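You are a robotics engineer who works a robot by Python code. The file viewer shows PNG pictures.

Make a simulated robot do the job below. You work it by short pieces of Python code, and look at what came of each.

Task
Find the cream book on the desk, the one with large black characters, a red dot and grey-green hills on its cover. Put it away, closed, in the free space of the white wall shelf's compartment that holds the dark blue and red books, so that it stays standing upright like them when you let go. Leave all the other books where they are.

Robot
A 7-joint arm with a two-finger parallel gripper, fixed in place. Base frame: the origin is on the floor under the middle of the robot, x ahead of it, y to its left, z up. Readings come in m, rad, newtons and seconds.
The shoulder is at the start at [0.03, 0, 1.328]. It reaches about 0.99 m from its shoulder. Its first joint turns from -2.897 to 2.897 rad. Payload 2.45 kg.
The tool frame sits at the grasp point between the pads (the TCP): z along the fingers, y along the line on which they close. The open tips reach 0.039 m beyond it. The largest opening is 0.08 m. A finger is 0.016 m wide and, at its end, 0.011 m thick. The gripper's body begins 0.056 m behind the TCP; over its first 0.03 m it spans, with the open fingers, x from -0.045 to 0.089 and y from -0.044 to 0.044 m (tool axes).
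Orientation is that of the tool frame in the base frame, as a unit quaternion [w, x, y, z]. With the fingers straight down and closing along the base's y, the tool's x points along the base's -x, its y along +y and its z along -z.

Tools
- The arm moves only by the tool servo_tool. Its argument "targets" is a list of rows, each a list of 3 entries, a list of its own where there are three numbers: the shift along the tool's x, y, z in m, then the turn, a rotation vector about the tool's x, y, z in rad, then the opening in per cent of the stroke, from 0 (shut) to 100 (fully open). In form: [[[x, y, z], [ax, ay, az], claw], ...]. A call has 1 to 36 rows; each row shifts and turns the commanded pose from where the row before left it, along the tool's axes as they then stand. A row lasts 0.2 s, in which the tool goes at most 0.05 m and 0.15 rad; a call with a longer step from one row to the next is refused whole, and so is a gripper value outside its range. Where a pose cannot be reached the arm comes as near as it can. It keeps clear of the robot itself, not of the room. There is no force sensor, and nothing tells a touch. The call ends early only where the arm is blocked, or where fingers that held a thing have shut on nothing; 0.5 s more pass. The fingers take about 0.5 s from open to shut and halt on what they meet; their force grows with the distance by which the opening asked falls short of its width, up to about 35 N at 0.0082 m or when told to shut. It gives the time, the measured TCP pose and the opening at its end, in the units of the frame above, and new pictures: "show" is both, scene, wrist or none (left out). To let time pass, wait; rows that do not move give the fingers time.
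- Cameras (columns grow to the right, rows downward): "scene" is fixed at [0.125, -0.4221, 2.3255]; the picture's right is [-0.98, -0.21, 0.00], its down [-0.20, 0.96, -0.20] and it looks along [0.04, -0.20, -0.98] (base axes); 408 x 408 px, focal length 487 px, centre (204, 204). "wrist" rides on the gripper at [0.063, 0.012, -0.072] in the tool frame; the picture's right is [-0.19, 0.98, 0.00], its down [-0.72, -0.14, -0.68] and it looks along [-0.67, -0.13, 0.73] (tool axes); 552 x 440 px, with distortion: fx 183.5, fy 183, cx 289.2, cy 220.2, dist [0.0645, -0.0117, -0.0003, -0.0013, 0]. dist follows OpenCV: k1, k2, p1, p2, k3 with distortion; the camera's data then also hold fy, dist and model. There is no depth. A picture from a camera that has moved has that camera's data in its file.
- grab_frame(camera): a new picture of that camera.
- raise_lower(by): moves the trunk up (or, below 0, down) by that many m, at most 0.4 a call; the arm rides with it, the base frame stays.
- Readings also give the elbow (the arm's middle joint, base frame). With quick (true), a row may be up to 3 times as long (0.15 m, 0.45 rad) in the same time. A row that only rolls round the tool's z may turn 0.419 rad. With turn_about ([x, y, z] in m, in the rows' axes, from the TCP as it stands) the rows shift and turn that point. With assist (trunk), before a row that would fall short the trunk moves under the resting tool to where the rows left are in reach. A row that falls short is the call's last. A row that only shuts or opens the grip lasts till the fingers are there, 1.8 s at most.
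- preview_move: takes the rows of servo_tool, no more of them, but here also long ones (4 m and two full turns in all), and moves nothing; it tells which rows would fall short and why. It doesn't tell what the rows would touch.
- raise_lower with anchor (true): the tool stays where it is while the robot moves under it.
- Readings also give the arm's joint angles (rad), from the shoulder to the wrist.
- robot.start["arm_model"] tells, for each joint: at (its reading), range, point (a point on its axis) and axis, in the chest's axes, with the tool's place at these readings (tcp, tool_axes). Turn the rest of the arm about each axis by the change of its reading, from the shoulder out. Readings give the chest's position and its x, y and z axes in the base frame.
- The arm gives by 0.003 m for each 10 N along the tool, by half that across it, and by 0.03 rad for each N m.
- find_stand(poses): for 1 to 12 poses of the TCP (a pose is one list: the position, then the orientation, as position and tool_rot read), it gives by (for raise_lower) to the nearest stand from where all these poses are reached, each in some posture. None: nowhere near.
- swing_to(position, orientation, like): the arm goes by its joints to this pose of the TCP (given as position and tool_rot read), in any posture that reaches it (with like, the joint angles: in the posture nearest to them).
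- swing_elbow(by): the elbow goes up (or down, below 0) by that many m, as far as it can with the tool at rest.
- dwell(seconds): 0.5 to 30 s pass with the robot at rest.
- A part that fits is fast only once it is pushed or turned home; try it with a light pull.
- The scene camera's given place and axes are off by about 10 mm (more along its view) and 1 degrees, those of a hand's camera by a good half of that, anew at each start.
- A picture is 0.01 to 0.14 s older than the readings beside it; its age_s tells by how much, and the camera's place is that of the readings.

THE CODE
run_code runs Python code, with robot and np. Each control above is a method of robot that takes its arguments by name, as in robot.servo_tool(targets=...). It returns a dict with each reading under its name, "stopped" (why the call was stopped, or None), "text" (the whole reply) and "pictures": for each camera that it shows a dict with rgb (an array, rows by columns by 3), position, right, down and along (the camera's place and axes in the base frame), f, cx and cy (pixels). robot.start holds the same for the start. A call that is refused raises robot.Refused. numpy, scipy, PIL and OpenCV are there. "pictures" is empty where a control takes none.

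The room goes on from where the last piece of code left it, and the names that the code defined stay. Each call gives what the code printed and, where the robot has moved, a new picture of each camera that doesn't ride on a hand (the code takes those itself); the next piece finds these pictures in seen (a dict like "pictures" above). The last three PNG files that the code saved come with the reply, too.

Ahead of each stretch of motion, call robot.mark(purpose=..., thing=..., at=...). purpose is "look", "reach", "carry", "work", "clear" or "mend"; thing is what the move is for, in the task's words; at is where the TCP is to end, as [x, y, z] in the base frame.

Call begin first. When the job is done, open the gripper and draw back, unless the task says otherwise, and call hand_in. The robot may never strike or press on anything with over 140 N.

Request:
begin()

```text
The code runs in /workdir/runs/start0.
time_s: 0.0
position: [-0.0045, -0.4502, 1.6996]
tool_rot: [-0.001, 0.001, 1.0, 0.0]
width: 0.0801
joint angles: [1.403, 0.223, -0.353, 0.941, 0.084, 1.99, -1.714]
elbow: [0.0352, -0.1233, 1.7134]
trunk travel left (down, up): [-0.357, 0.183]
chest position: [0.001, 0.0004, 1.3274]
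chest axes: [[1.0, -0.0003, -0.0002], [0.0003, 1.0, 0.0001], [0.0002, -0.0001, 1.0]]
at 0 s; pictures: scene
```

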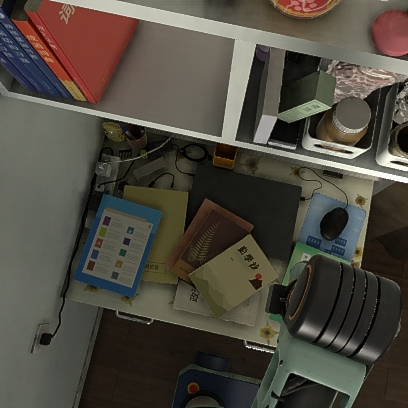

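```python
import json
from PIL import Image
s=robot.start
for k,v in s.items():
    if k not in('pictures','text'): print(k,v)
def save(p,name,scale=2,crop=None):
    im=Image.fromarray(p['rgb'])
    if crop: im=im.crop(crop)
    im=im.resize((int(im.width*scale),int(im.height*scale)),Image.BICUBIC); im.save(name)
sc=robot.grab_frame(camera='scene')['pictures']['scene']
wr=robot.grab_frame(camera='wrist')['pictures']['wrist']
print({k:v for k,v in sc.items() if k!='rgb'});print({k:v for k,v in wr.items() if k!='rgb'})
save(sc,'sc.png',3);save(wr,'wr.png',2)
save(sc,'sc2.png',7,(150,180,310,340))
```

```text
stopped None
time_s 0.0
position [-0.0045, -0.4502, 1.6996]
tool_rot [-0.001, 0.001, 1.0, 0.0]
width 0.0801
joint angles [1.403, 0.223, -0.353, 0.941, 0.084, 1.99, -1.714]
elbow [0.0352, -0.1233, 1.7134]
trunk travel left (down, up) [-0.357, 0.183]
chest position [0.001, 0.0004, 1.3274]
chest axes [[1.0, -0.0003, -0.0002], [0.0003, 1.0, 0.0001], [0.0002, -0.0001, 1.0]]
arm_model {'at': [1.40324, 0.2227, -0.35203, 0.94143, 0.08343, 1.9895, -1.71322], 'range': [[-2.86234, 2.86234], [-1.46608, 2.05949], [-2.56563, 2.56563], [0.03491, 2.56563], [-2.86234, 2.86234], [-2.00713, 2.00713], [-3.00197, 3.00197]], 'point': [[0.0298, 0.0001, -0.1729], [0.0298, 0.0001, 0.0003], [0.0342, -0.0264, 0.119], [0.0372, -0.1261, 0.3877], [0.0272, -0.2191, 0.4724], [-0.0059, -0.4493, 0.5759], [-0.0059, -0.4493, 0.5059]], 'axis': [[0.0002, -0.0001, -1.0], [0.986, 0.1667, 0.0002], [0.0366, -0.2176, 0.9753], [0.9816, -0.1751, -0.076], [-0.1299, -0.9043, 0.4066], [0.9899, -0.1421, 0.0001], [0.0001, 0.0, -1.0]], 'slides': [False, False, False, False, False, False, False], 'tcp': [-0.0059, -0.4493, 0.3722], 'tool_axes': [[-1.0, 0.0002, -0.0001], [0.0002, 1.0, 0.0], [0.0001, 0.0, -1.0]]}
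{'position': array([ 0.125 , -0.4221,  2.3255]), 'right': array([-0.9787, -0.2054,  0.    ]), 'down': array([-0.2012,  0.9589, -0.1998]), 'along': array([ 0.041 , -0.1956, -0.9798]), 'f': 487.3, 'cx': 204.0, 'cy': 204.0, 'age_s': 0.06}
{'position': array([-0.0681, -0.4372,  1.7715]), 'right': array([1.94e-01, 9.81e-01, 4.00e-04]), 'down': array([ 0.7174, -0.1422,  0.682 ]), 'along': array([ 0.6691, -0.132 , -0.7314]), 'f': 183.5, 'cx': 289.2, 'cy': 220.2, 'fy': 183.0, 'dist': array([ 0.0645, -0.0117, -0.0003, -0.0013,  0.    ]), 'model': 'radial', 'age_s': 0.031}
at 0 s; pictures: sc.png, wr.png, sc2.png
```

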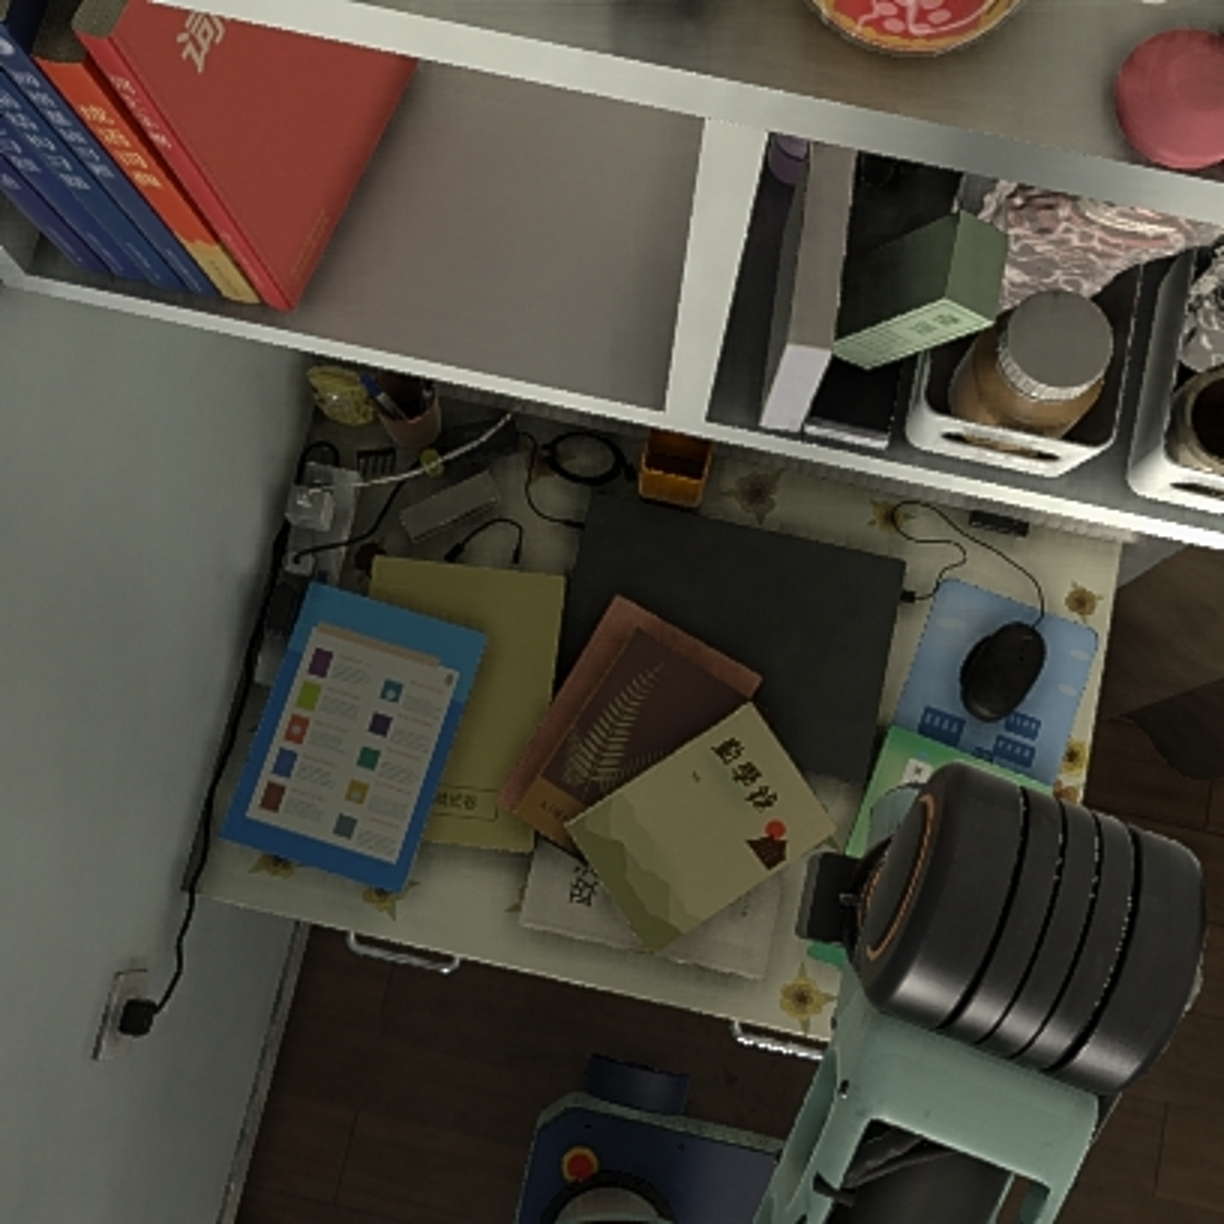

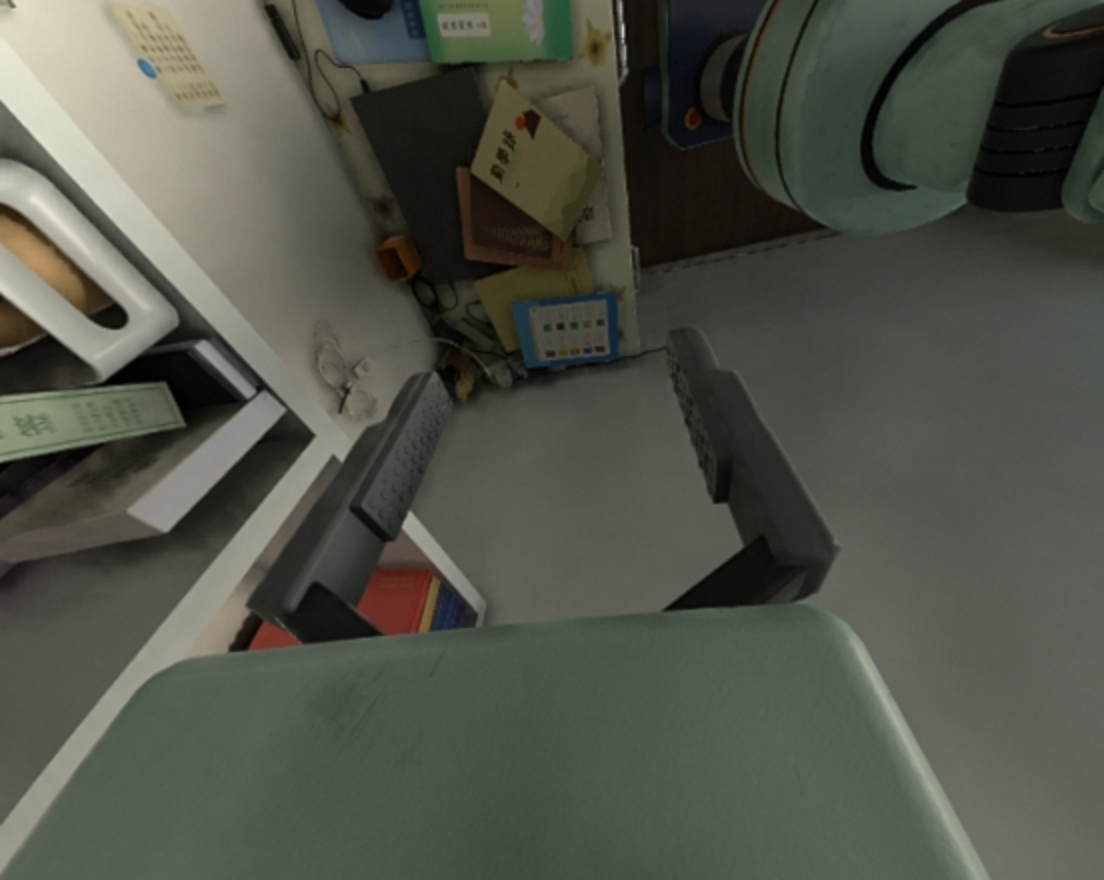

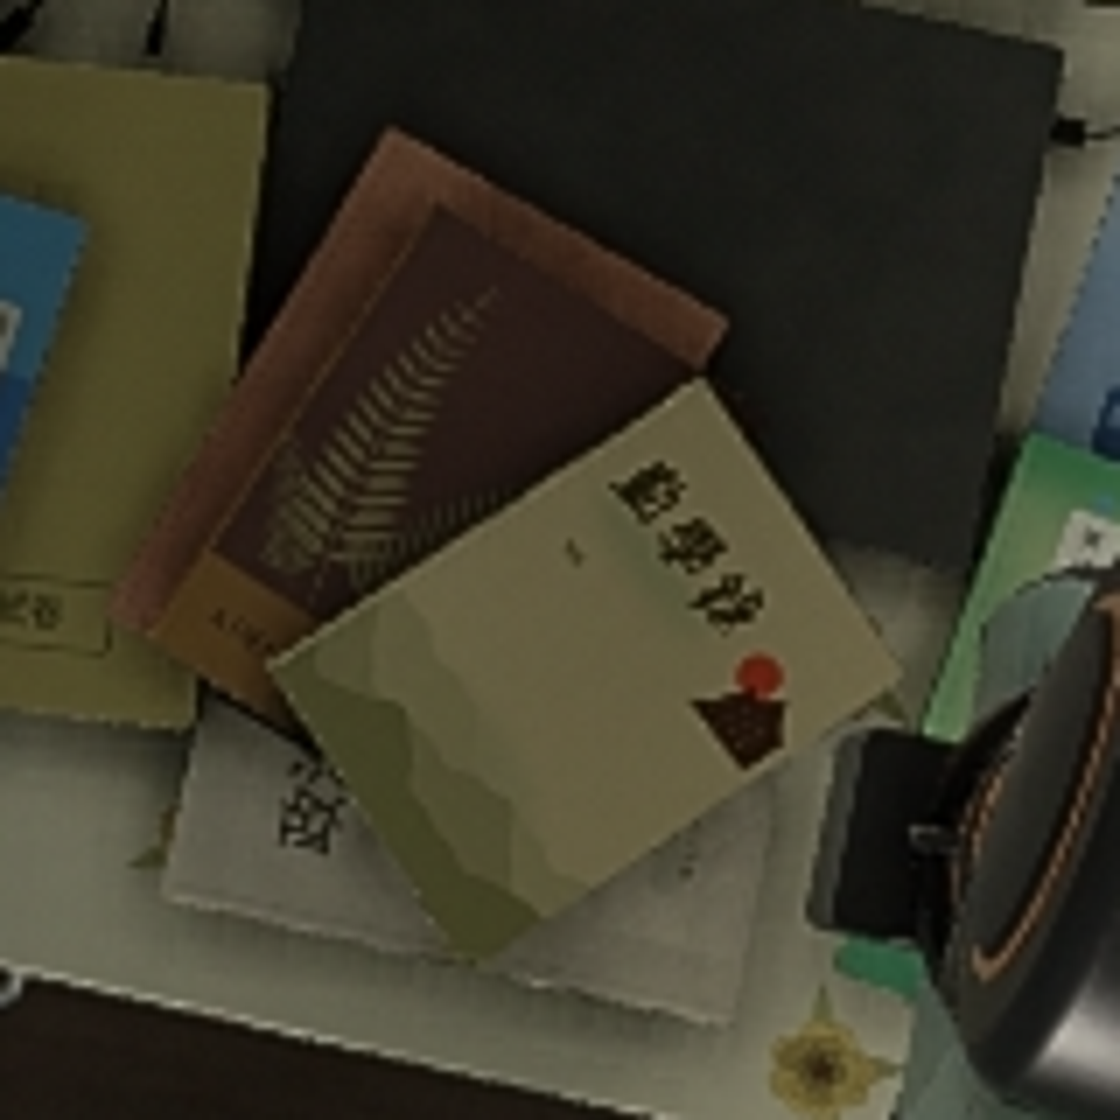

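```python
import cv2
from scipy.spatial.transform import Rotation as Rot
def ray(p,u,v):
    if 'dist' in p:
        K=np.array([[p['f'],0,p['cx']],[0,p['fy'],p['cy']],[0,0,1]])
        x,y=cv2.undistortPointsIter(np.array([[[u,v]]],float),K,np.array(p['dist']),None,None,(3,100,1e-9))[0,0]
    else: x,y=(u-p['cx'])/p['f'],(v-p['cy'])/p['f']
    d=x*np.array(p['right'])+y*np.array(p['down'])+np.array(p['along'])
    return np.array(p['position']),d/np.linalg.norm(d)
def proj(p,X):
    X=np.atleast_2d(X)-p['position']
    c=np.c_[X@p['right'],X@p['down'],X@p['along']]
    if 'dist' in p:
        K=np.array([[p['f'],0,p['cx']],[0,p['fy'],p['cy']],[0,0,1]])
        return cv2.projectPoints(c,np.zeros(3),np.zeros(3),K,np.array(p['dist']))[0][:,0]
    return c[:,:2]/c[:,2:]*p['f']+[p['cx'],p['cy']]
def onz(p,u,v,z,ax=2):
    o,d=ray(p,u,v);return o+d*(z-o[ax])/d[ax]
def tri(*obs):
    A=np.zeros((3,3));b=np.zeros(3);R=[ray(*o) for o in obs]
    for o,d in R:
        M=np.eye(3)-np.outer(d,d);A+=M;b+=M@o
    X=np.linalg.solve(A,b)
    return X.round(4),[round(float(np.linalg.norm(np.cross(X-o,d))),4) for o,d in R]
from PIL import ImageDraw
def zoom(p,name,crop,scale=6,step=10,gain=1.0,pts=None,gamma=1.0):
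    a=np.clip(255*(p['rgb']/255*gain)**gamma,0,255).astype(np.uint8)
    im=Image.fromarray(a).crop(crop);im=im.resize((int(im.width*scale),int(im.height*scale)),Image.BICUBIC)
    d=ImageDraw.Draw(im)
    for u in range(-(-crop[0]//step)*step,crop[2],step):
        x=(u+.5-crop[0])*scale;d.line([x,0,x,7],fill='yellow');d.text((x-8,8),str(u),fill='yellow')
    for v in range(-(-crop[1]//step)*step,crop[3],step):
        y=(v+.5-crop[1])*scale;d.line([0,y,7,y],fill='yellow');d.text((9,y-5),str(v),fill='yellow')
    if pts is not None:
        for u,v in pts:
            x=(u+.5-crop[0])*scale;y=(v+.5-crop[1])*scale;d.ellipse([x-2,y-2,x+2,y+2],fill='cyan')
    im.save(name)
def avg(cam,n=6):
    ps=[robot.grab_frame(camera=cam)['pictures'][cam] for i in range(n)]
    p=dict(ps[0]);p['rgb']=np.mean([q['rgb'] for q in ps],0).round().astype(np.uint8);return p
sc0=avg('scene');wr0=avg('wrist')
zoom(wr0,'a.png',(160,0,340,200),6,gain=1.6)
zoom(wr0,'b.png',(0,130,260,340),4.5,gain=1.4)
zoom(sc0,'c.png',(0,0,270,170),4.5,gain=1.2)
```

```text
at 0 s; pictures: a.png, b.png, c.png
```

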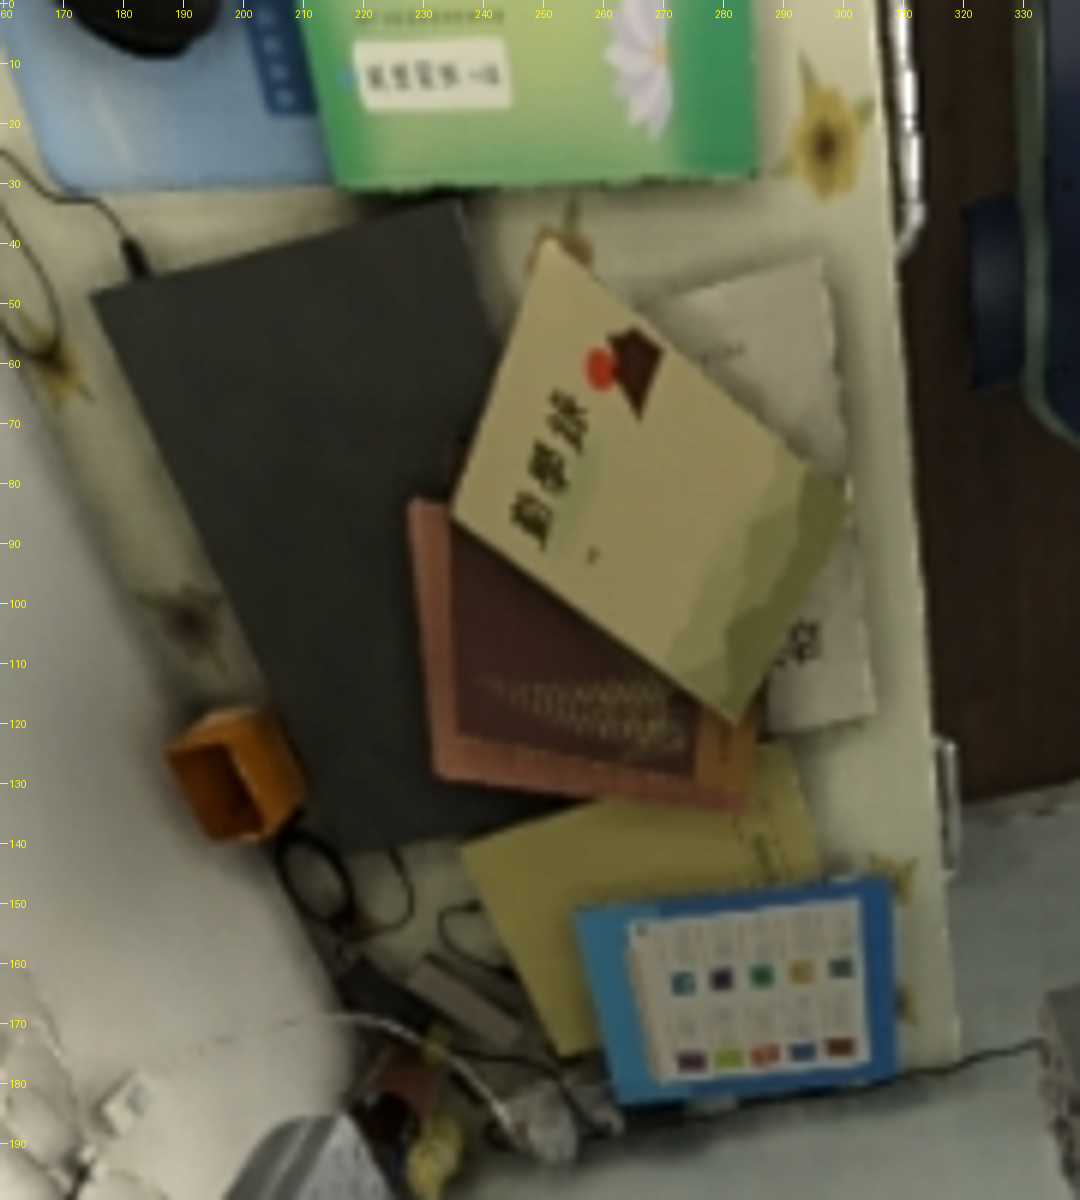

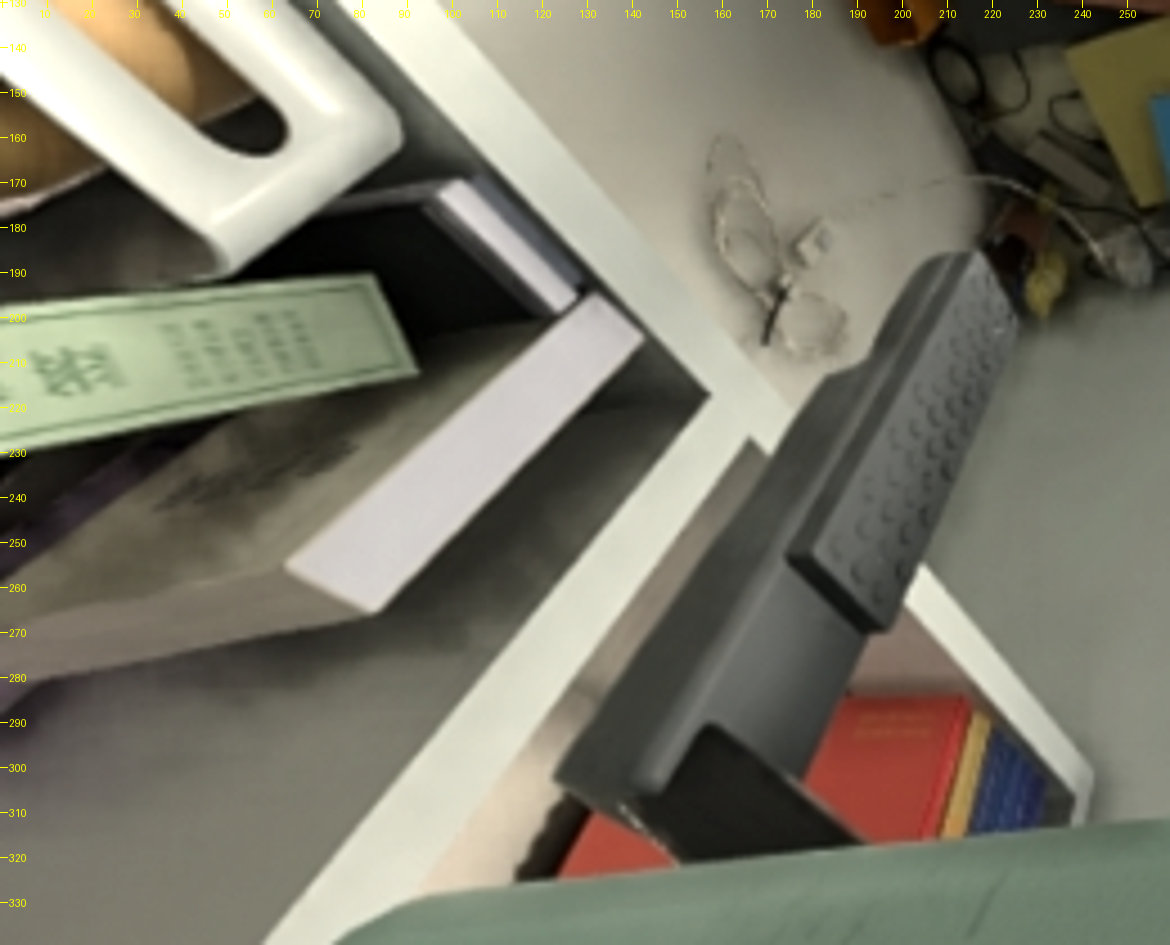

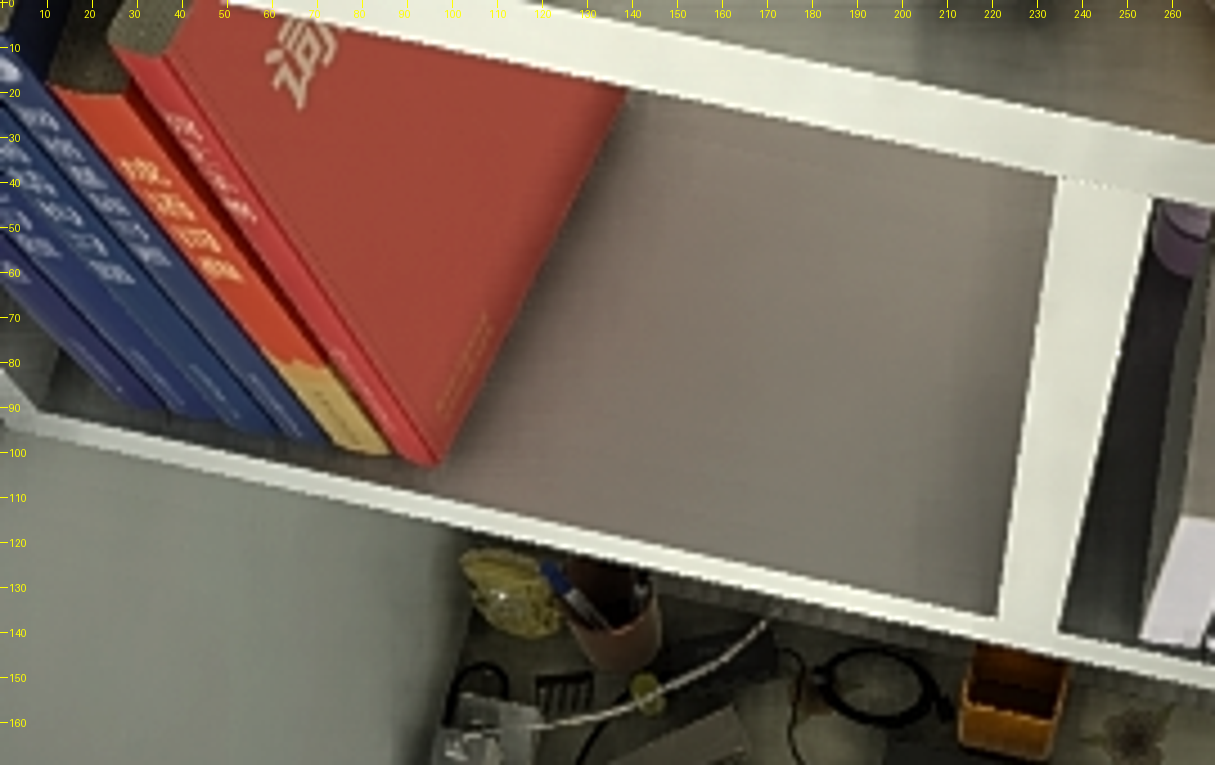

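```python
P={'TL':((249.5,233.4),(234.8,85.0)),'TR':((278.8,275.9),(250.7,38.8)),'BR':((216.9,317.8),(301.9,82.5)),'BL':((187.6,274.5),(282.2,120.7)),
'dot':((258,276),(259.7,61)),
'brownTL':((205.5,197.6),(232.5,129)),'brownTR':((253.5,225.6),(227.7,82.7)),'brownBL':((165,267),(283.5,135)),
'whiteBR':((253.5,326),(296.5,42)),'whiteBL':((172.8,308),(305.3,118)),
'lapTR':((301.3,186.5),(174.6,48.5)),'flower':((266.8,332.3),(297.2,23.7)),
'blueTR':((162,211),(255.2,151)),'blueBR':((134,297),(308,145.5)),'blueTL':((104,193.5),(262.3,183)),'blueBL':((73,278),(309,179)),
'divL':((221,136.3),(166.3,226.5)),'divR':((234.6,139.5),(157.5,217)),'redbot':((96.5,103),(214.5,284.3)),'shelfcorner':((8,90.5),(238.3,306)),
'boxtopL':((261.5,114),(83,265.5)),'boxtopR':((276.7,115.5),(63,255))}
for k,(a,b) in P.items(): print(k,tri((sc0,*a),(wr0,*b)))
```

```text
TL (array([ 0.0209, -0.6762,  0.7899]), [0.0132, 0.0132])
TR (array([-0.0954, -0.5657,  0.7706]), [0.0131, 0.0131])
BR (array([ 0.074 , -0.3941,  0.6697]), [0.0089, 0.0089])
BL (array([ 0.193 , -0.5116,  0.7523]), [0.0117, 0.0117])
dot (array([-0.0318, -0.5541,  0.7467]), [0.0129, 0.0129])
brownTL (array([ 0.1838, -0.7661,  0.7649]), [0.0119, 0.0119])
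brownTR (array([ 0.0108, -0.7064,  0.7744]), [0.014, 0.014])
brownBL (array([ 0.273 , -0.523 ,  0.7096]), [0.0124, 0.0124])
whiteBR (array([-0.0598, -0.3926,  0.5707]), [0.0108, 0.0108])
whiteBL (array([ 0.2237, -0.3963,  0.669 ]), [0.0102, 0.0102])
lapTR (array([-0.1159, -0.8532,  0.8022]), [0.0119, 0.0119])
flower (array([-0.1152, -0.3792,  0.5222]), [0.0102, 0.0102])
blueTR (array([ 0.3194, -0.6982,  0.7349]), [0.011, 0.011])
blueBR (array([ 0.3525, -0.403 ,  0.7102]), [0.0078, 0.0078])
blueTL (array([ 0.5203, -0.7161,  0.7449]), [0.0123, 0.0123])
blueBL (array([ 0.5588, -0.4223,  0.7237]), [0.0085, 0.0085])
divL (array([ 0.1486, -0.7185,  1.5065]), [0.0094, 0.0094])
divR (array([ 0.1233, -0.7176,  1.5067]), [0.0099, 0.0099])
redbot (array([ 0.3821, -0.7348,  1.5058]), [0.0085, 0.0085])
shelfcorner (array([ 0.5475, -0.7286,  1.5006]), [0.0096, 0.0096])
boxtopL (array([ 0.0903, -0.7199,  1.6321]), [0.009, 0.009])
boxtopR (array([ 0.0675, -0.7214,  1.6324]), [0.0085, 0.0085])
at 0 s; pictures: none, as the robot has not moved
```

```python
from scipy.spatial.transform import Slerp
from scipy.optimize import least_squares
def q2R(q): return Rot.from_quat([q[1],q[2],q[3],q[0]]).as_matrix()
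def R2q(R):
    x,y,z,w=Rot.from_matrix(R).as_quat();return [float(w),float(x),float(y),float(z)]
st=dict(robot.start)
def cur(): return np.array(st['position']),q2R(st['tool_rot'])
def rows_from(poses,start=None):
    p,R=start or cur();rows=[]
    for (p2,R2,g) in poses:
        rows.append([[float(a) for a in R.T@(np.array(p2)-p)],[float(a) for a in Rot.from_matrix(R.T@R2).as_rotvec()],float(g)]);p,R=np.array(p2),R2
    return rows
def line(p0,R0,g0,p1,R1,g1,dl=0.04,da=0.12,ease=True,n=None):
    p0=np.array(p0);p1=np.array(p1)
    L=np.linalg.norm(p1-p0);A=Rot.from_matrix(R0.T@R1).magnitude()
    if n is None: n=max(1,int(np.ceil(max(L/dl,A/da)*(1.25 if ease else 1))))
    sl=Slerp([0,1],Rot.from_matrix([R0,R1]))
    w=np.ones(n)
    if ease and n>2:
        t=(np.arange(n)+.5)/n;w=np.minimum(1,np.minimum(t,1-t)/0.2)
    s=np.clip(np.cumsum(w)/w.sum(),0,1)
    return [(p0+(p1-p0)*t,sl(t).as_matrix(),g0+(g1-g0)*t) for t in s]
def show(r): print({k:r[k] for k in ('stopped','time_s','position','tool_rot','width','joint angles','elbow','chest position') if k in r})
def go(poses,start=None,**kw):
    global st
    r=robot.servo_tool(targets=rows_from(poses,start),**kw);st=r;show(r)
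    p,R=cur();print('err',(p-poses[-1][0]).round(4),Rot.from_matrix(R@poses[-1][1].T).as_rotvec().round(4));return r
def Rgrasp(az,tilt):
    az=np.radians(az);t=np.radians(tilt)
    z=np.array([np.cos(az)*np.cos(t),np.sin(az)*np.cos(t),-np.sin(t)]);x=np.array([np.sin(az),-np.cos(az),0])
    return np.c_[x,np.cross(z,x),z]
C={k:onz(sc0,*P[k][0],0.80) for k in('TL','TR','BR','BL')}
print(C);print([np.linalg.norm(C[a]-C[b]) for a,b in(('TL','TR'),('TR','BR'),('BR','BL'),('BL','TL'))])
e=C['BR']-C['TR'];print(np.degrees(np.arctan2(e[1],e[0]))-90)
p0,R0=cur()
camT=R0.T@(wr0['position']-p0);camR=R0.T@np.c_[wr0['right'],wr0['down'],wr0['along']];print(camT,camR)
def fake(p,R):
    c={k:v for k,v in wr0.items() if k!='rgb'};M=R@camR
    c.update(position=np.array(p)+R@camT,right=M[:,0],down=M[:,1],along=M[:,2]);return c
Rg=Rgrasp(-46,25)
path=line(p0,R0,100,[-0.12,-0.43,0.93],Rg,70)
for i,(p,R,g) in enumerate(path): print(i,p.round(3),proj(fake(p,R),np.array(list(C.values()))).round().tolist())
print(robot.preview_move(targets=rows_from(path))['text'])
```

```text
{'TL': array([ 0.02883985, -0.66345622,  0.8       ]), 'TR': array([-0.08496777, -0.5515504 ,  0.8       ]), 'BR': array([ 0.07759823, -0.38807233,  0.8       ]), 'BL': array([ 0.19279705, -0.49765421,  0.8       ])}
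[np.float64(0.15960916969093536), np.float64(0.2305488767456235), np.float64(0.15899357097792974), np.float64(0.23317862769153694)]
-44.83972188312245
[ 0.06376955  0.01287263 -0.07177263] [[-1.92036428e-01 -7.16317533e-01 -6.70824120e-01]
 [ 9.81386036e-01 -1.40766282e-01 -1.30660076e-01]
 [-7.86036428e-04 -6.83433718e-01  7.30060076e-01]]
0 [-0.005 -0.45   1.696] [[242.0, 88.0], [259.0, 42.0], [308.0, 87.0], [288.0, 123.0]]
1 [-0.007 -0.45   1.684] [[244.0, 86.0], [262.0, 39.0], [311.0, 86.0], [290.0, 122.0]]
2 [-0.01  -0.449  1.665] [[248.0, 82.0], [267.0, 34.0], [317.0, 84.0], [294.0, 120.0]]
3 [-0.014 -0.449  1.638] [[253.0, 77.0], [275.0, 27.0], [325.0, 81.0], [299.0, 118.0]]
4 [-0.019 -0.448  1.603] [[260.0, 71.0], [285.0, 18.0], [335.0, 79.0], [306.0, 117.0]]
5 [-0.025 -0.447  1.565] [[268.0, 64.0], [298.0, 9.0], [347.0, 77.0], [314.0, 116.0]]
6 [-0.03  -0.446  1.526] [[275.0, 59.0], [310.0, -0.0], [358.0, 77.0], [321.0, 115.0]]
7 [-0.036 -0.445  1.488] [[283.0, 53.0], [323.0, -9.0], [370.0, 77.0], [328.0, 116.0]]
8 [-0.042 -0.444  1.449] [[291.0, 49.0], [337.0, -17.0], [381.0, 79.0], [335.0, 117.0]]
9 [-0.048 -0.443  1.411] [[298.0, 45.0], [351.0, -24.0], [392.0, 83.0], [341.0, 120.0]]
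10 [-0.054 -0.442  1.373] [[305.0, 41.0], [364.0, -30.0], [402.0, 89.0], [346.0, 123.0]]
11 [-0.059 -0.441  1.334] [[311.0, 39.0], [378.0, -34.0], [410.0, 96.0], [350.0, 127.0]]
12 [-0.065 -0.44   1.296] [[316.0, 37.0], [391.0, -38.0], [417.0, 104.0], [352.0, 132.0]]
13 [-0.071 -0.439  1.257] [[320.0, 36.0], [402.0, -39.0], [422.0, 115.0], [354.0, 138.0]]
14 [-0.077 -0.438  1.219] [[323.0, 36.0], [412.0, -39.0], [425.0, 127.0], [354.0, 144.0]]
15 [-0.082 -0.437  1.18 ] [[324.0, 37.0], [420.0, -37.0], [424.0, 140.0], [353.0, 151.0]]
16 [-0.088 -0.436  1.142] [[324.0, 39.0], [424.0, -32.0], [421.0, 154.0], [350.0, 157.0]]
17 [-0.094 -0.435  1.103] [[321.0, 41.0], [424.0, -25.0], [415.0, 168.0], [345.0, 164.0]]
18 [-0.1   -0.434  1.065] [[317.0, 44.0], [419.0, -16.0], [405.0, 182.0], [339.0, 171.0]]
19 [-0.106 -0.433  1.026] [[310.0, 46.0], [409.0, -5.0], [393.0, 196.0], [331.0, 177.0]]
20 [-0.111 -0.432  0.992] [[302.0, 48.0], [395.0, 7.0], [379.0, 208.0], [323.0, 181.0]]
21 [-0.115 -0.431  0.965] [[295.0, 50.0], [380.0, 16.0], [367.0, 215.0], [316.0, 184.0]]
22 [-0.118 -0.43   0.945] [[289.0, 51.0], [368.0, 23.0], [358.0, 221.0], [310.0, 186.0]]
23 [-0.119 -0.43   0.934] [[285.0, 51.0], [360.0, 27.0], [352.0, 223.0], [307.0, 187.0]]
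24 [-0.12 -0.43  0.93] [[283.0, 51.0], [358.0, 28.0], [350.0, 224.0], [306.0, 187.0]]
would fall short: row 14, 15, 16, 17, 18, 19, 20, 21, 22, 23, 24 (row 14: joint 1, 7 at its end (1 is at the shoulder); short by 0.02 m and 0.035 rad; another posture of the arm reaches the last pose; with assist the robot looks for a place from which the rows are in reach)
at 0 s; pictures: scene
```

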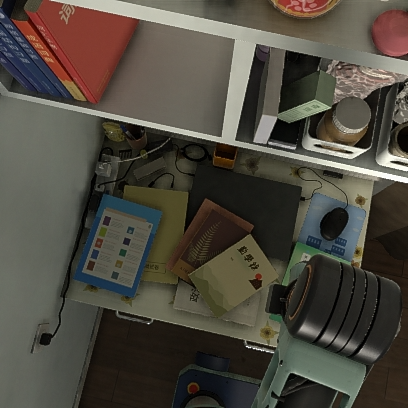

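```python
am=s['arm_model'];q0=np.array(am['at']);lo,hi=np.array(am['range']).T
AP=np.array(am['point']);AX=np.array(am['axis']);AX/=np.linalg.norm(AX,axis=1)[:,None]
T0=np.array(am['tcp']);RT0=np.array(am['tool_axes']).T
def fk(q,cz=1.3274,full=False):
    R=np.eye(3);t=np.array([0.001,0.0004,cz]);pts=[];axs=[]
    for i in range(7):
        pts.append(R@AP[i]+t);axs.append(R@AX[i])
        Ri=Rot.from_rotvec(AX[i]*(q[i]-q0[i])).as_matrix();t=t+R@(AP[i]-Ri@AP[i]);R=R@Ri
    return (R@T0+t,R@RT0,np.array(pts),np.array(axs)) if full else (R@T0+t,R@RT0)
def ik(p,R,q,cz=1.3274,it=100):
    q=np.array(q,float)
    for _ in range(it):
        a,b,pts,axs=fk(q,cz,True);e=np.r_[p-a,0.3*Rot.from_matrix(R@b.T).as_rotvec()]
        if np.linalg.norm(e)<1e-5: break
        J=np.r_[np.cross(axs,a-pts).T,0.3*axs.T]
        dq=J.T@np.linalg.solve(J@J.T+1e-4*np.eye(6),e);q=np.clip(q+dq*min(1,0.3/np.abs(dq).max()),lo,hi)
    return q,np.linalg.norm(e)
def sols(p,R,cz,n=40):
    rng=np.random.default_rng(0);out=[]
    for i in range(n):
        q=rng.uniform(lo,hi);q[0]=rng.uniform(0.3,2.8);q[1]=rng.uniform(0,2)
        q,e=ik(np.array(p),R,q,cz)
        if e<1e-3 and q[0]>-0.3: out.append(q)
    out.sort(key=lambda q:q[2])
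    for q in out: print(q.round(2),fk(q,cz,True)[2][3].round(2))
Rp=np.c_[[0,0,1],[-1,0,0],[0,-1,0]].astype(float);print(np.linalg.det(Rp))
for cz in(1.327,1.1):
    print('grasp',cz);sols([0,-0.48,0.80],Rgrasp(-45,15),cz)
print('place');sols([0.36,-0.75,1.62],Rp,1.327)
q=q0
for p,R,g in path:
    q,e=ik(p,R,q);print(q.round(2),round(e,4))
```

```text
1.0
grasp 1.327
[ 1.19  2.06 -0.76  1.57 -0.16 -1.98 -0.99] [ 0.13 -0.33  1.11]
[ 1.19  2.06 -0.76  1.57 -0.16 -1.98 -0.99] [ 0.13 -0.33  1.11]
[ 1.19  2.06 -0.76  1.57 -0.16 -1.98 -0.99] [ 0.13 -0.33  1.11]
[ 1.19  2.06 -0.76  1.57 -0.16 -1.98 -0.99] [ 0.13 -0.33  1.11]
[ 1.19  2.06 -0.76  1.57 -0.16 -1.98 -0.99] [ 0.13 -0.33  1.11]
[ 1.19  2.06 -0.76  1.57 -0.16 -1.98 -0.99] [ 0.13 -0.33  1.11]
[ 1.2   2.05 -0.75  1.57 -0.18 -1.97 -1.01] [ 0.13 -0.33  1.11]
[ 1.26  2.   -0.7   1.57  2.86  1.96  2.05] [ 0.11 -0.35  1.13]
[ 1.51  1.84 -0.48  1.57  2.48  1.82  1.76] [ 0.04 -0.38  1.18]
[ 1.66  1.78 -0.35  1.57 -0.84 -1.7  -1.5 ] [-0.02 -0.39  1.21]
[ 1.71  1.77 -0.3   1.57  2.25  1.66  1.6 ] [-0.03 -0.38  1.21]
[ 1.72  1.76 -0.29  1.57 -0.9  -1.65 -1.54] [-0.04 -0.38  1.21]
[ 1.74  1.76 -0.27  1.57  2.21  1.63  1.58] [-0.05 -0.38  1.21]
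[ 1.92  1.72 -0.1   1.57 -1.11 -1.46 -1.66] [-0.11 -0.37  1.23]
[2.28 1.74 0.22 1.57 1.71 1.1  1.37] [-0.22 -0.3   1.22]
[2.56 1.85 0.48 1.57 1.4  0.79 1.37] [-0.28 -0.22  1.18]
[2.64 1.89 0.56 1.57 1.28 0.69 1.41] [-0.29 -0.2   1.17]
[2.86 2.05 0.75 1.57 0.81 0.45 1.66] [-0.3  -0.12  1.12]
[ 2.86  2.05  0.75  1.57 -2.33 -0.45 -1.48] [-0.3  -0.12  1.12]
[2.86 2.05 0.75 1.57 0.81 0.45 1.66] [-0.3  -0.12  1.12]
grasp 1.1
[ 1.33  1.41 -0.71  2.11  2.37  2.01  1.87] [ 0.1  -0.4   1.13]
[ 1.33  1.41 -0.71  2.11 -0.77 -2.01 -1.27] [ 0.1  -0.4   1.13]
[ 1.33  1.41 -0.7   2.11  2.37  2.01  1.87] [ 0.1  -0.4   1.14]
[ 1.49  1.3  -0.54  2.11  2.22  1.85  1.72] [ 0.04 -0.4   1.18]
[ 1.51  1.29 -0.52  2.11 -0.94 -1.83 -1.43] [ 0.04 -0.4   1.18]
[ 1.6   1.24 -0.44  2.11 -1.   -1.75 -1.49] [ 0.   -0.39  1.2 ]
[ 1.75  1.19 -0.28  2.11  2.05  1.6   1.57] [-0.05 -0.38  1.22]
[ 1.91  1.16 -0.13  2.11 -1.17 -1.46 -1.64] [-0.1  -0.36  1.23]
[ 1.95  1.16 -0.08  2.11 -1.18 -1.42 -1.66] [-0.12 -0.36  1.23]
[2.18 1.16 0.15 2.11 1.86 1.21 1.41] [-0.19 -0.32  1.23]
[2.77 1.44 0.74 2.11 1.61 0.54 1.26] [-0.34 -0.17  1.12]
[2.86 1.53 0.83 2.11 1.55 0.4  1.26] [-0.35 -0.14  1.09]
[2.86 1.53 0.83 2.11 1.55 0.4  1.26] [-0.35 -0.14  1.09]
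[2.86 1.53 0.83 2.11 1.55 0.4  1.26] [-0.35 -0.14  1.09]
[2.86 1.53 0.83 2.11 1.55 0.4  1.26] [-0.35 -0.14  1.09]
place
[ 0.72  1.59 -2.57  1.12 -0.99 -0.85  0.02] [ 0.32 -0.28  1.35]
[ 0.56  1.44 -2.21  1.12  1.91  0.64  3.  ] [ 0.35 -0.24  1.41]
[ 0.56  1.44 -2.2   1.12  1.91  0.64  3.  ] [ 0.35 -0.24  1.41]
[ 0.45  1.23 -1.83  1.12  1.61  0.39  2.91] [ 0.35 -0.2   1.47]
[ 0.43  1.11 -1.64  1.12 -1.76 -0.26 -0.2 ] [ 0.34 -0.19  1.51]
[ 0.43  1.06 -1.57  1.12  1.25  0.21  2.99] [ 0.34 -0.18  1.53]
[ 0.43  1.06 -1.56  1.12  1.24  0.2   3.  ] [ 0.34 -0.18  1.53]
[ 0.43  1.06 -1.56  1.12  1.24  0.2   3.  ] [ 0.34 -0.18  1.53]
[ 0.43  1.03 -1.51  1.12 -2.   -0.18 -0.09] [ 0.33 -0.18  1.53]
[ 0.44  0.97 -1.41  1.12  0.83  0.13 -3.  ] [ 0.32 -0.18  1.55]
[ 0.44  0.96 -1.39  1.12 -2.41 -0.12  0.21] [ 0.32 -0.18  1.55]
[ 0.46  0.89 -1.25  1.12 -0.17  0.09 -2.15] [ 0.3  -0.18  1.57]
[ 0.84  0.62 -0.34  1.12 -1.68  0.45 -1.23] [ 0.2  -0.21  1.64]
[ 0.9   0.61 -0.23  1.12  1.41 -0.48  1.9 ] [ 0.19 -0.21  1.64]
[ 1.31  0.65  0.51  1.12  1.12 -0.73  1.76] [ 0.12 -0.26  1.63]
[ 1.32  0.65  0.53  1.12 -2.02  0.74 -1.38] [ 0.12 -0.26  1.63]
[ 1.35  0.66  0.59  1.12  1.1  -0.76  1.74] [ 0.11 -0.26  1.63]
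[ 1.41  0.69  0.71  1.12 -2.1   0.8  -1.43] [ 0.1  -0.27  1.62]
[ 1.45  0.71  0.81  1.12 -2.14  0.84 -1.46] [ 0.09 -0.28  1.62]
[ 1.61  0.92  1.32  1.12  0.73 -1.04  1.47] [ 0.06 -0.33  1.56]
[ 1.62  1.    1.46  1.12  0.64 -1.09  1.4 ] [ 0.05 -0.34  1.54]
[ 1.62  1.01  1.47  1.12 -2.51  1.09 -1.75] [ 0.05 -0.35  1.54]
[ 1.6   1.25  1.88  1.12  0.33 -1.22  1.13] [ 0.06 -0.38  1.47]
[ 1.58  1.3   1.96  1.12  0.27 -1.23  1.08] [ 0.06 -0.39  1.45]
[ 1.52  1.41  2.15  1.12  0.11 -1.26  0.94] [ 0.08 -0.39  1.41]
[ 1.34  1.58  2.56  1.12 -0.21 -1.25  0.66] [ 0.14 -0.39  1.35]
[ 1.34  1.59  2.57  1.12 -0.21 -1.25  0.66] [ 0.14 -0.39  1.35]
[ 1.4   0.22 -0.35  0.96  0.08  1.97 -1.71] 0.0
[ 1.39  0.19 -0.35  1.04  0.08  1.91 -1.72] 0.0
[ 1.39  0.14 -0.35  1.15  0.08  1.81 -1.74] 0.0
[ 1.39  0.09 -0.34  1.28  0.08  1.69 -1.77] 0.0
[ 1.39  0.04 -0.34  1.44  0.09  1.54 -1.81] 0.0
[ 1.4   0.   -0.35  1.59  0.12  1.38 -1.88] 0.0
[ 1.41 -0.02 -0.36  1.72  0.16  1.23 -1.96] 0.0
[ 1.42 -0.03 -0.38  1.85  0.22  1.09 -2.07] 0.0
[ 1.44 -0.03 -0.4   1.96  0.3   0.95 -2.21] 0.0
[ 1.45 -0.01 -0.43  2.06  0.43  0.83 -2.39] 0.0
[ 1.48  0.03 -0.46  2.14  0.6   0.74 -2.63] 0.0
[ 1.52  0.1  -0.46  2.22  0.83  0.68 -2.93] 0.0
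[ 2.72  0.22  0.79  2.27  0.79  0.48 -3.  ] 0.004
[ 2.86  0.44  1.05  2.32  0.67  0.29 -3.  ] 0.0471
[ 2.86  0.66  1.11  2.35  0.48  0.14 -3.  ] 0.0846
[ 2.86  0.84  1.09  2.36  0.29  0.04 -3.  ] 0.0969
[ 2.86  1.01  1.05  2.35  0.04 -0.01 -2.94] 0.1061
[ 2.86  1.16  1.    2.32 -0.25 -0.03 -2.82] 0.1173
[ 2.86  1.31  0.96  2.27 -0.45 -0.01 -2.8 ] 0.1376
[ 2.86  1.46  0.93  2.22 -0.42  0.04 -3.  ] 0.1666
[ 2.86  1.6   0.91  2.16 -0.56  0.11 -3.  ] 0.1995
[ 2.86  1.7   0.9   2.11 -0.66  0.19 -3.  ] 0.2292
[ 2.86  1.77  0.9   2.07 -0.71  0.25 -3.  ] 0.2507
[ 2.86  1.81  0.89  2.05 -0.74  0.29 -3.  ] 0.263
[ 2.86  1.82  0.89  2.04 -0.75  0.3  -3.  ] 0.2669
at 0 s; pictures: none, as the robot has not moved
```

```python
def ikw(w,q3,q,cz=1.3274):
    q=np.array(q,float);q[2]=q3
    def f(x):
        qq=q.copy();qq[[0,1,3]]=x;return fk(qq,cz,True)[2][5]-w
    q[[0,1,3]]=least_squares(f,q[[0,1,3]]).x;return q
pv=np.array([-0.09,-0.40,0.95]);Rv=Rgrasp(-45,25)
qv,e=ik(pv,Rv,[2.1,1.4,0.0,1.9,-1.1,-1.4,-1.6]);print(qv.round(2),e)
def jpath(t):
    q=q0+(qv-q0)*t
    b=4*t*(1-t)
    q[1]-=0.5*b;q[3]+=0.5*b;q[5]-=0.1*b
    return q
ts=np.linspace(0,1,400);F=[fk(jpath(t)) for t in ts]
def resample(F,dl=0.043,da=0.125,ramp=0.15):
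    d=[0]
    for a,b in zip(F[:-1],F[1:]): d.append(d[-1]+max(np.linalg.norm(b[0]-a[0])/dl,Rot.from_matrix(a[1].T@b[1]).magnitude()/da))
    d=np.array(d);n=int(np.ceil(d[-1]))+2
    w=np.ones(n);w[0]=w[-1]=0.34;w[1]=w[-2]=0.67
    sN=np.cumsum(w)/w.sum()*d[-1]
    return [min(len(F)-1,int(np.searchsorted(d,x-1e-9))) for x in sN]
idx=resample(F)
path=[(F[i][0],F[i][1],100) for i in idx]
for k,i in enumerate(idx):
    p,R=F[i];print(k,i,p.round(3),R[:,2].round(2),jpath(ts[i]).round(2),proj(fake(p,R),np.array(list(C.values()))).round().tolist())
print(robot.preview_move(targets=rows_from(path)))
```

```text
[ 2.09  1.29 -0.22  2.06 -1.34 -1.38 -1.73] 1.270163927428236e-07
0 6 [-0.016 -0.453  1.69 ] [-0.02 -0.02 -1.  ] [ 1.41  0.21 -0.35  0.99  0.06  1.93 -1.71] [[248.0, 96.0], [265.0, 52.0], [313.0, 93.0], [293.0, 128.0]]
1 17 [-0.037 -0.461  1.673] [-0.05 -0.06 -1.  ] [ 1.43  0.19 -0.35  1.07  0.02  1.83 -1.71] [[262.0, 110.0], [278.0, 68.0], [325.0, 105.0], [305.0, 139.0]]
2 33 [-0.067 -0.47   1.646] [-0.11 -0.1  -0.99] [ 1.46  0.16 -0.34  1.19 -0.03  1.68 -1.71] [[278.0, 129.0], [295.0, 91.0], [341.0, 123.0], [320.0, 156.0]]
3 50 [-0.098 -0.477  1.618] [-0.18 -0.15 -0.97] [ 1.49  0.14 -0.34  1.3  -0.09  1.52 -1.72] [[293.0, 148.0], [311.0, 113.0], [356.0, 143.0], [334.0, 174.0]]
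4 67 [-0.127 -0.483  1.589] [-0.25 -0.19 -0.95] [ 1.52  0.12 -0.33  1.41 -0.16  1.37 -1.72] [[304.0, 166.0], [324.0, 134.0], [369.0, 163.0], [345.0, 192.0]]
5 85 [-0.155 -0.489  1.558] [-0.32 -0.23 -0.92] [ 1.55  0.11 -0.32  1.51 -0.22  1.2  -1.72] [[314.0, 184.0], [335.0, 154.0], [380.0, 185.0], [355.0, 212.0]]
6 104 [-0.182 -0.494  1.526] [-0.38 -0.27 -0.88] [ 1.58  0.12 -0.32  1.62 -0.29  1.03 -1.72] [[320.0, 203.0], [343.0, 174.0], [389.0, 208.0], [361.0, 234.0]]
7 125 [-0.206 -0.499  1.491] [-0.44 -0.32 -0.84] [ 1.62  0.13 -0.31  1.72 -0.36  0.85 -1.72] [[324.0, 221.0], [349.0, 194.0], [395.0, 234.0], [364.0, 257.0]]
8 146 [-0.225 -0.505  1.455] [-0.47 -0.37 -0.8 ] [ 1.65  0.15 -0.3   1.81 -0.44  0.66 -1.72] [[323.0, 236.0], [352.0, 212.0], [396.0, 257.0], [362.0, 278.0]]
9 169 [-0.239 -0.511  1.415] [-0.48 -0.43 -0.76] [ 1.69  0.19 -0.3   1.9  -0.52  0.46 -1.72] [[319.0, 248.0], [351.0, 227.0], [392.0, 280.0], [354.0, 297.0]]
10 191 [-0.245 -0.517  1.375] [-0.46 -0.5  -0.74] [ 1.73  0.23 -0.29  1.98 -0.6   0.28 -1.72] [[312.0, 253.0], [348.0, 236.0], [385.0, 297.0], [343.0, 309.0]]
11 212 [-0.246 -0.522  1.334] [-0.41 -0.55 -0.72] [ 1.77  0.29 -0.28  2.03 -0.67  0.1  -1.72] [[305.0, 253.0], [344.0, 240.0], [375.0, 306.0], [330.0, 313.0]]
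12 233 [-0.242 -0.525  1.291] [-0.34 -0.6  -0.72] [ 1.8   0.36 -0.27  2.08 -0.75 -0.08 -1.72] [[298.0, 248.0], [340.0, 238.0], [364.0, 310.0], [318.0, 311.0]]
13 252 [-0.234 -0.525  1.251] [-0.26 -0.64 -0.72] [ 1.84  0.43 -0.27  2.11 -0.81 -0.23 -1.72] [[293.0, 239.0], [338.0, 232.0], [355.0, 307.0], [308.0, 304.0]]
14 271 [-0.222 -0.522  1.209] [-0.16 -0.67 -0.72] [ 1.87  0.51 -0.26  2.14 -0.88 -0.39 -1.72] [[290.0, 226.0], [337.0, 223.0], [348.0, 301.0], [300.0, 293.0]]
15 288 [-0.209 -0.517  1.172] [-0.06 -0.69 -0.72] [ 1.9   0.59 -0.25  2.15 -0.94 -0.52 -1.73] [[288.0, 211.0], [339.0, 211.0], [344.0, 293.0], [296.0, 281.0]]
16 306 [-0.193 -0.508  1.132] [ 0.06 -0.69 -0.72] [ 1.93  0.68 -0.25  2.16 -1.01 -0.67 -1.73] [[289.0, 193.0], [343.0, 195.0], [342.0, 282.0], [293.0, 266.0]]
17 323 [-0.177 -0.496  1.095] [ 0.18 -0.69 -0.7 ] [ 1.96  0.78 -0.24  2.16 -1.07 -0.8  -1.73] [[290.0, 173.0], [349.0, 176.0], [342.0, 271.0], [293.0, 251.0]]
18 339 [-0.16  -0.482  1.062] [ 0.29 -0.68 -0.67] [ 1.99  0.87 -0.24  2.15 -1.12 -0.93 -1.73] [[292.0, 150.0], [357.0, 153.0], [344.0, 259.0], [295.0, 235.0]]
19 355 [-0.142 -0.464  1.03 ] [ 0.39 -0.67 -0.63] [ 2.02  0.98 -0.23  2.13 -1.18 -1.05 -1.73] [[295.0, 122.0], [366.0, 122.0], [348.0, 245.0], [298.0, 219.0]]
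20 371 [-0.123 -0.443  0.999] [ 0.49 -0.66 -0.57] [ 2.04  1.09 -0.23  2.11 -1.24 -1.17 -1.73] [[296.0, 87.0], [376.0, 77.0], [352.0, 230.0], [302.0, 201.0]]
21 385 [-0.107 -0.423  0.974] [ 0.57 -0.65 -0.5 ] [ 2.07  1.19 -0.22  2.09 -1.29 -1.28 -1.73] [[295.0, 47.0], [384.0, 18.0], [357.0, 215.0], [306.0, 184.0]]
22 395 [-0.095 -0.407  0.957] [ 0.62 -0.64 -0.45] [ 2.08  1.26 -0.22  2.07 -1.32 -1.35 -1.73] [[292.0, 12.0], [388.0, -44.0], [359.0, 203.0], [309.0, 171.0]]
23 399 [-0.09 -0.4   0.95] [ 0.64 -0.64 -0.42] [ 2.09  1.29 -0.22  2.06 -1.34 -1.38 -1.73] [[290.0, -5.0], [387.0, -75.0], [361.0, 198.0], [310.0, 165.0]]
{'stopped': None, 'text': 'every row is in reach', 'every row is in reach': '', 'pictures': {}}
at 0 s; pictures: scene
```

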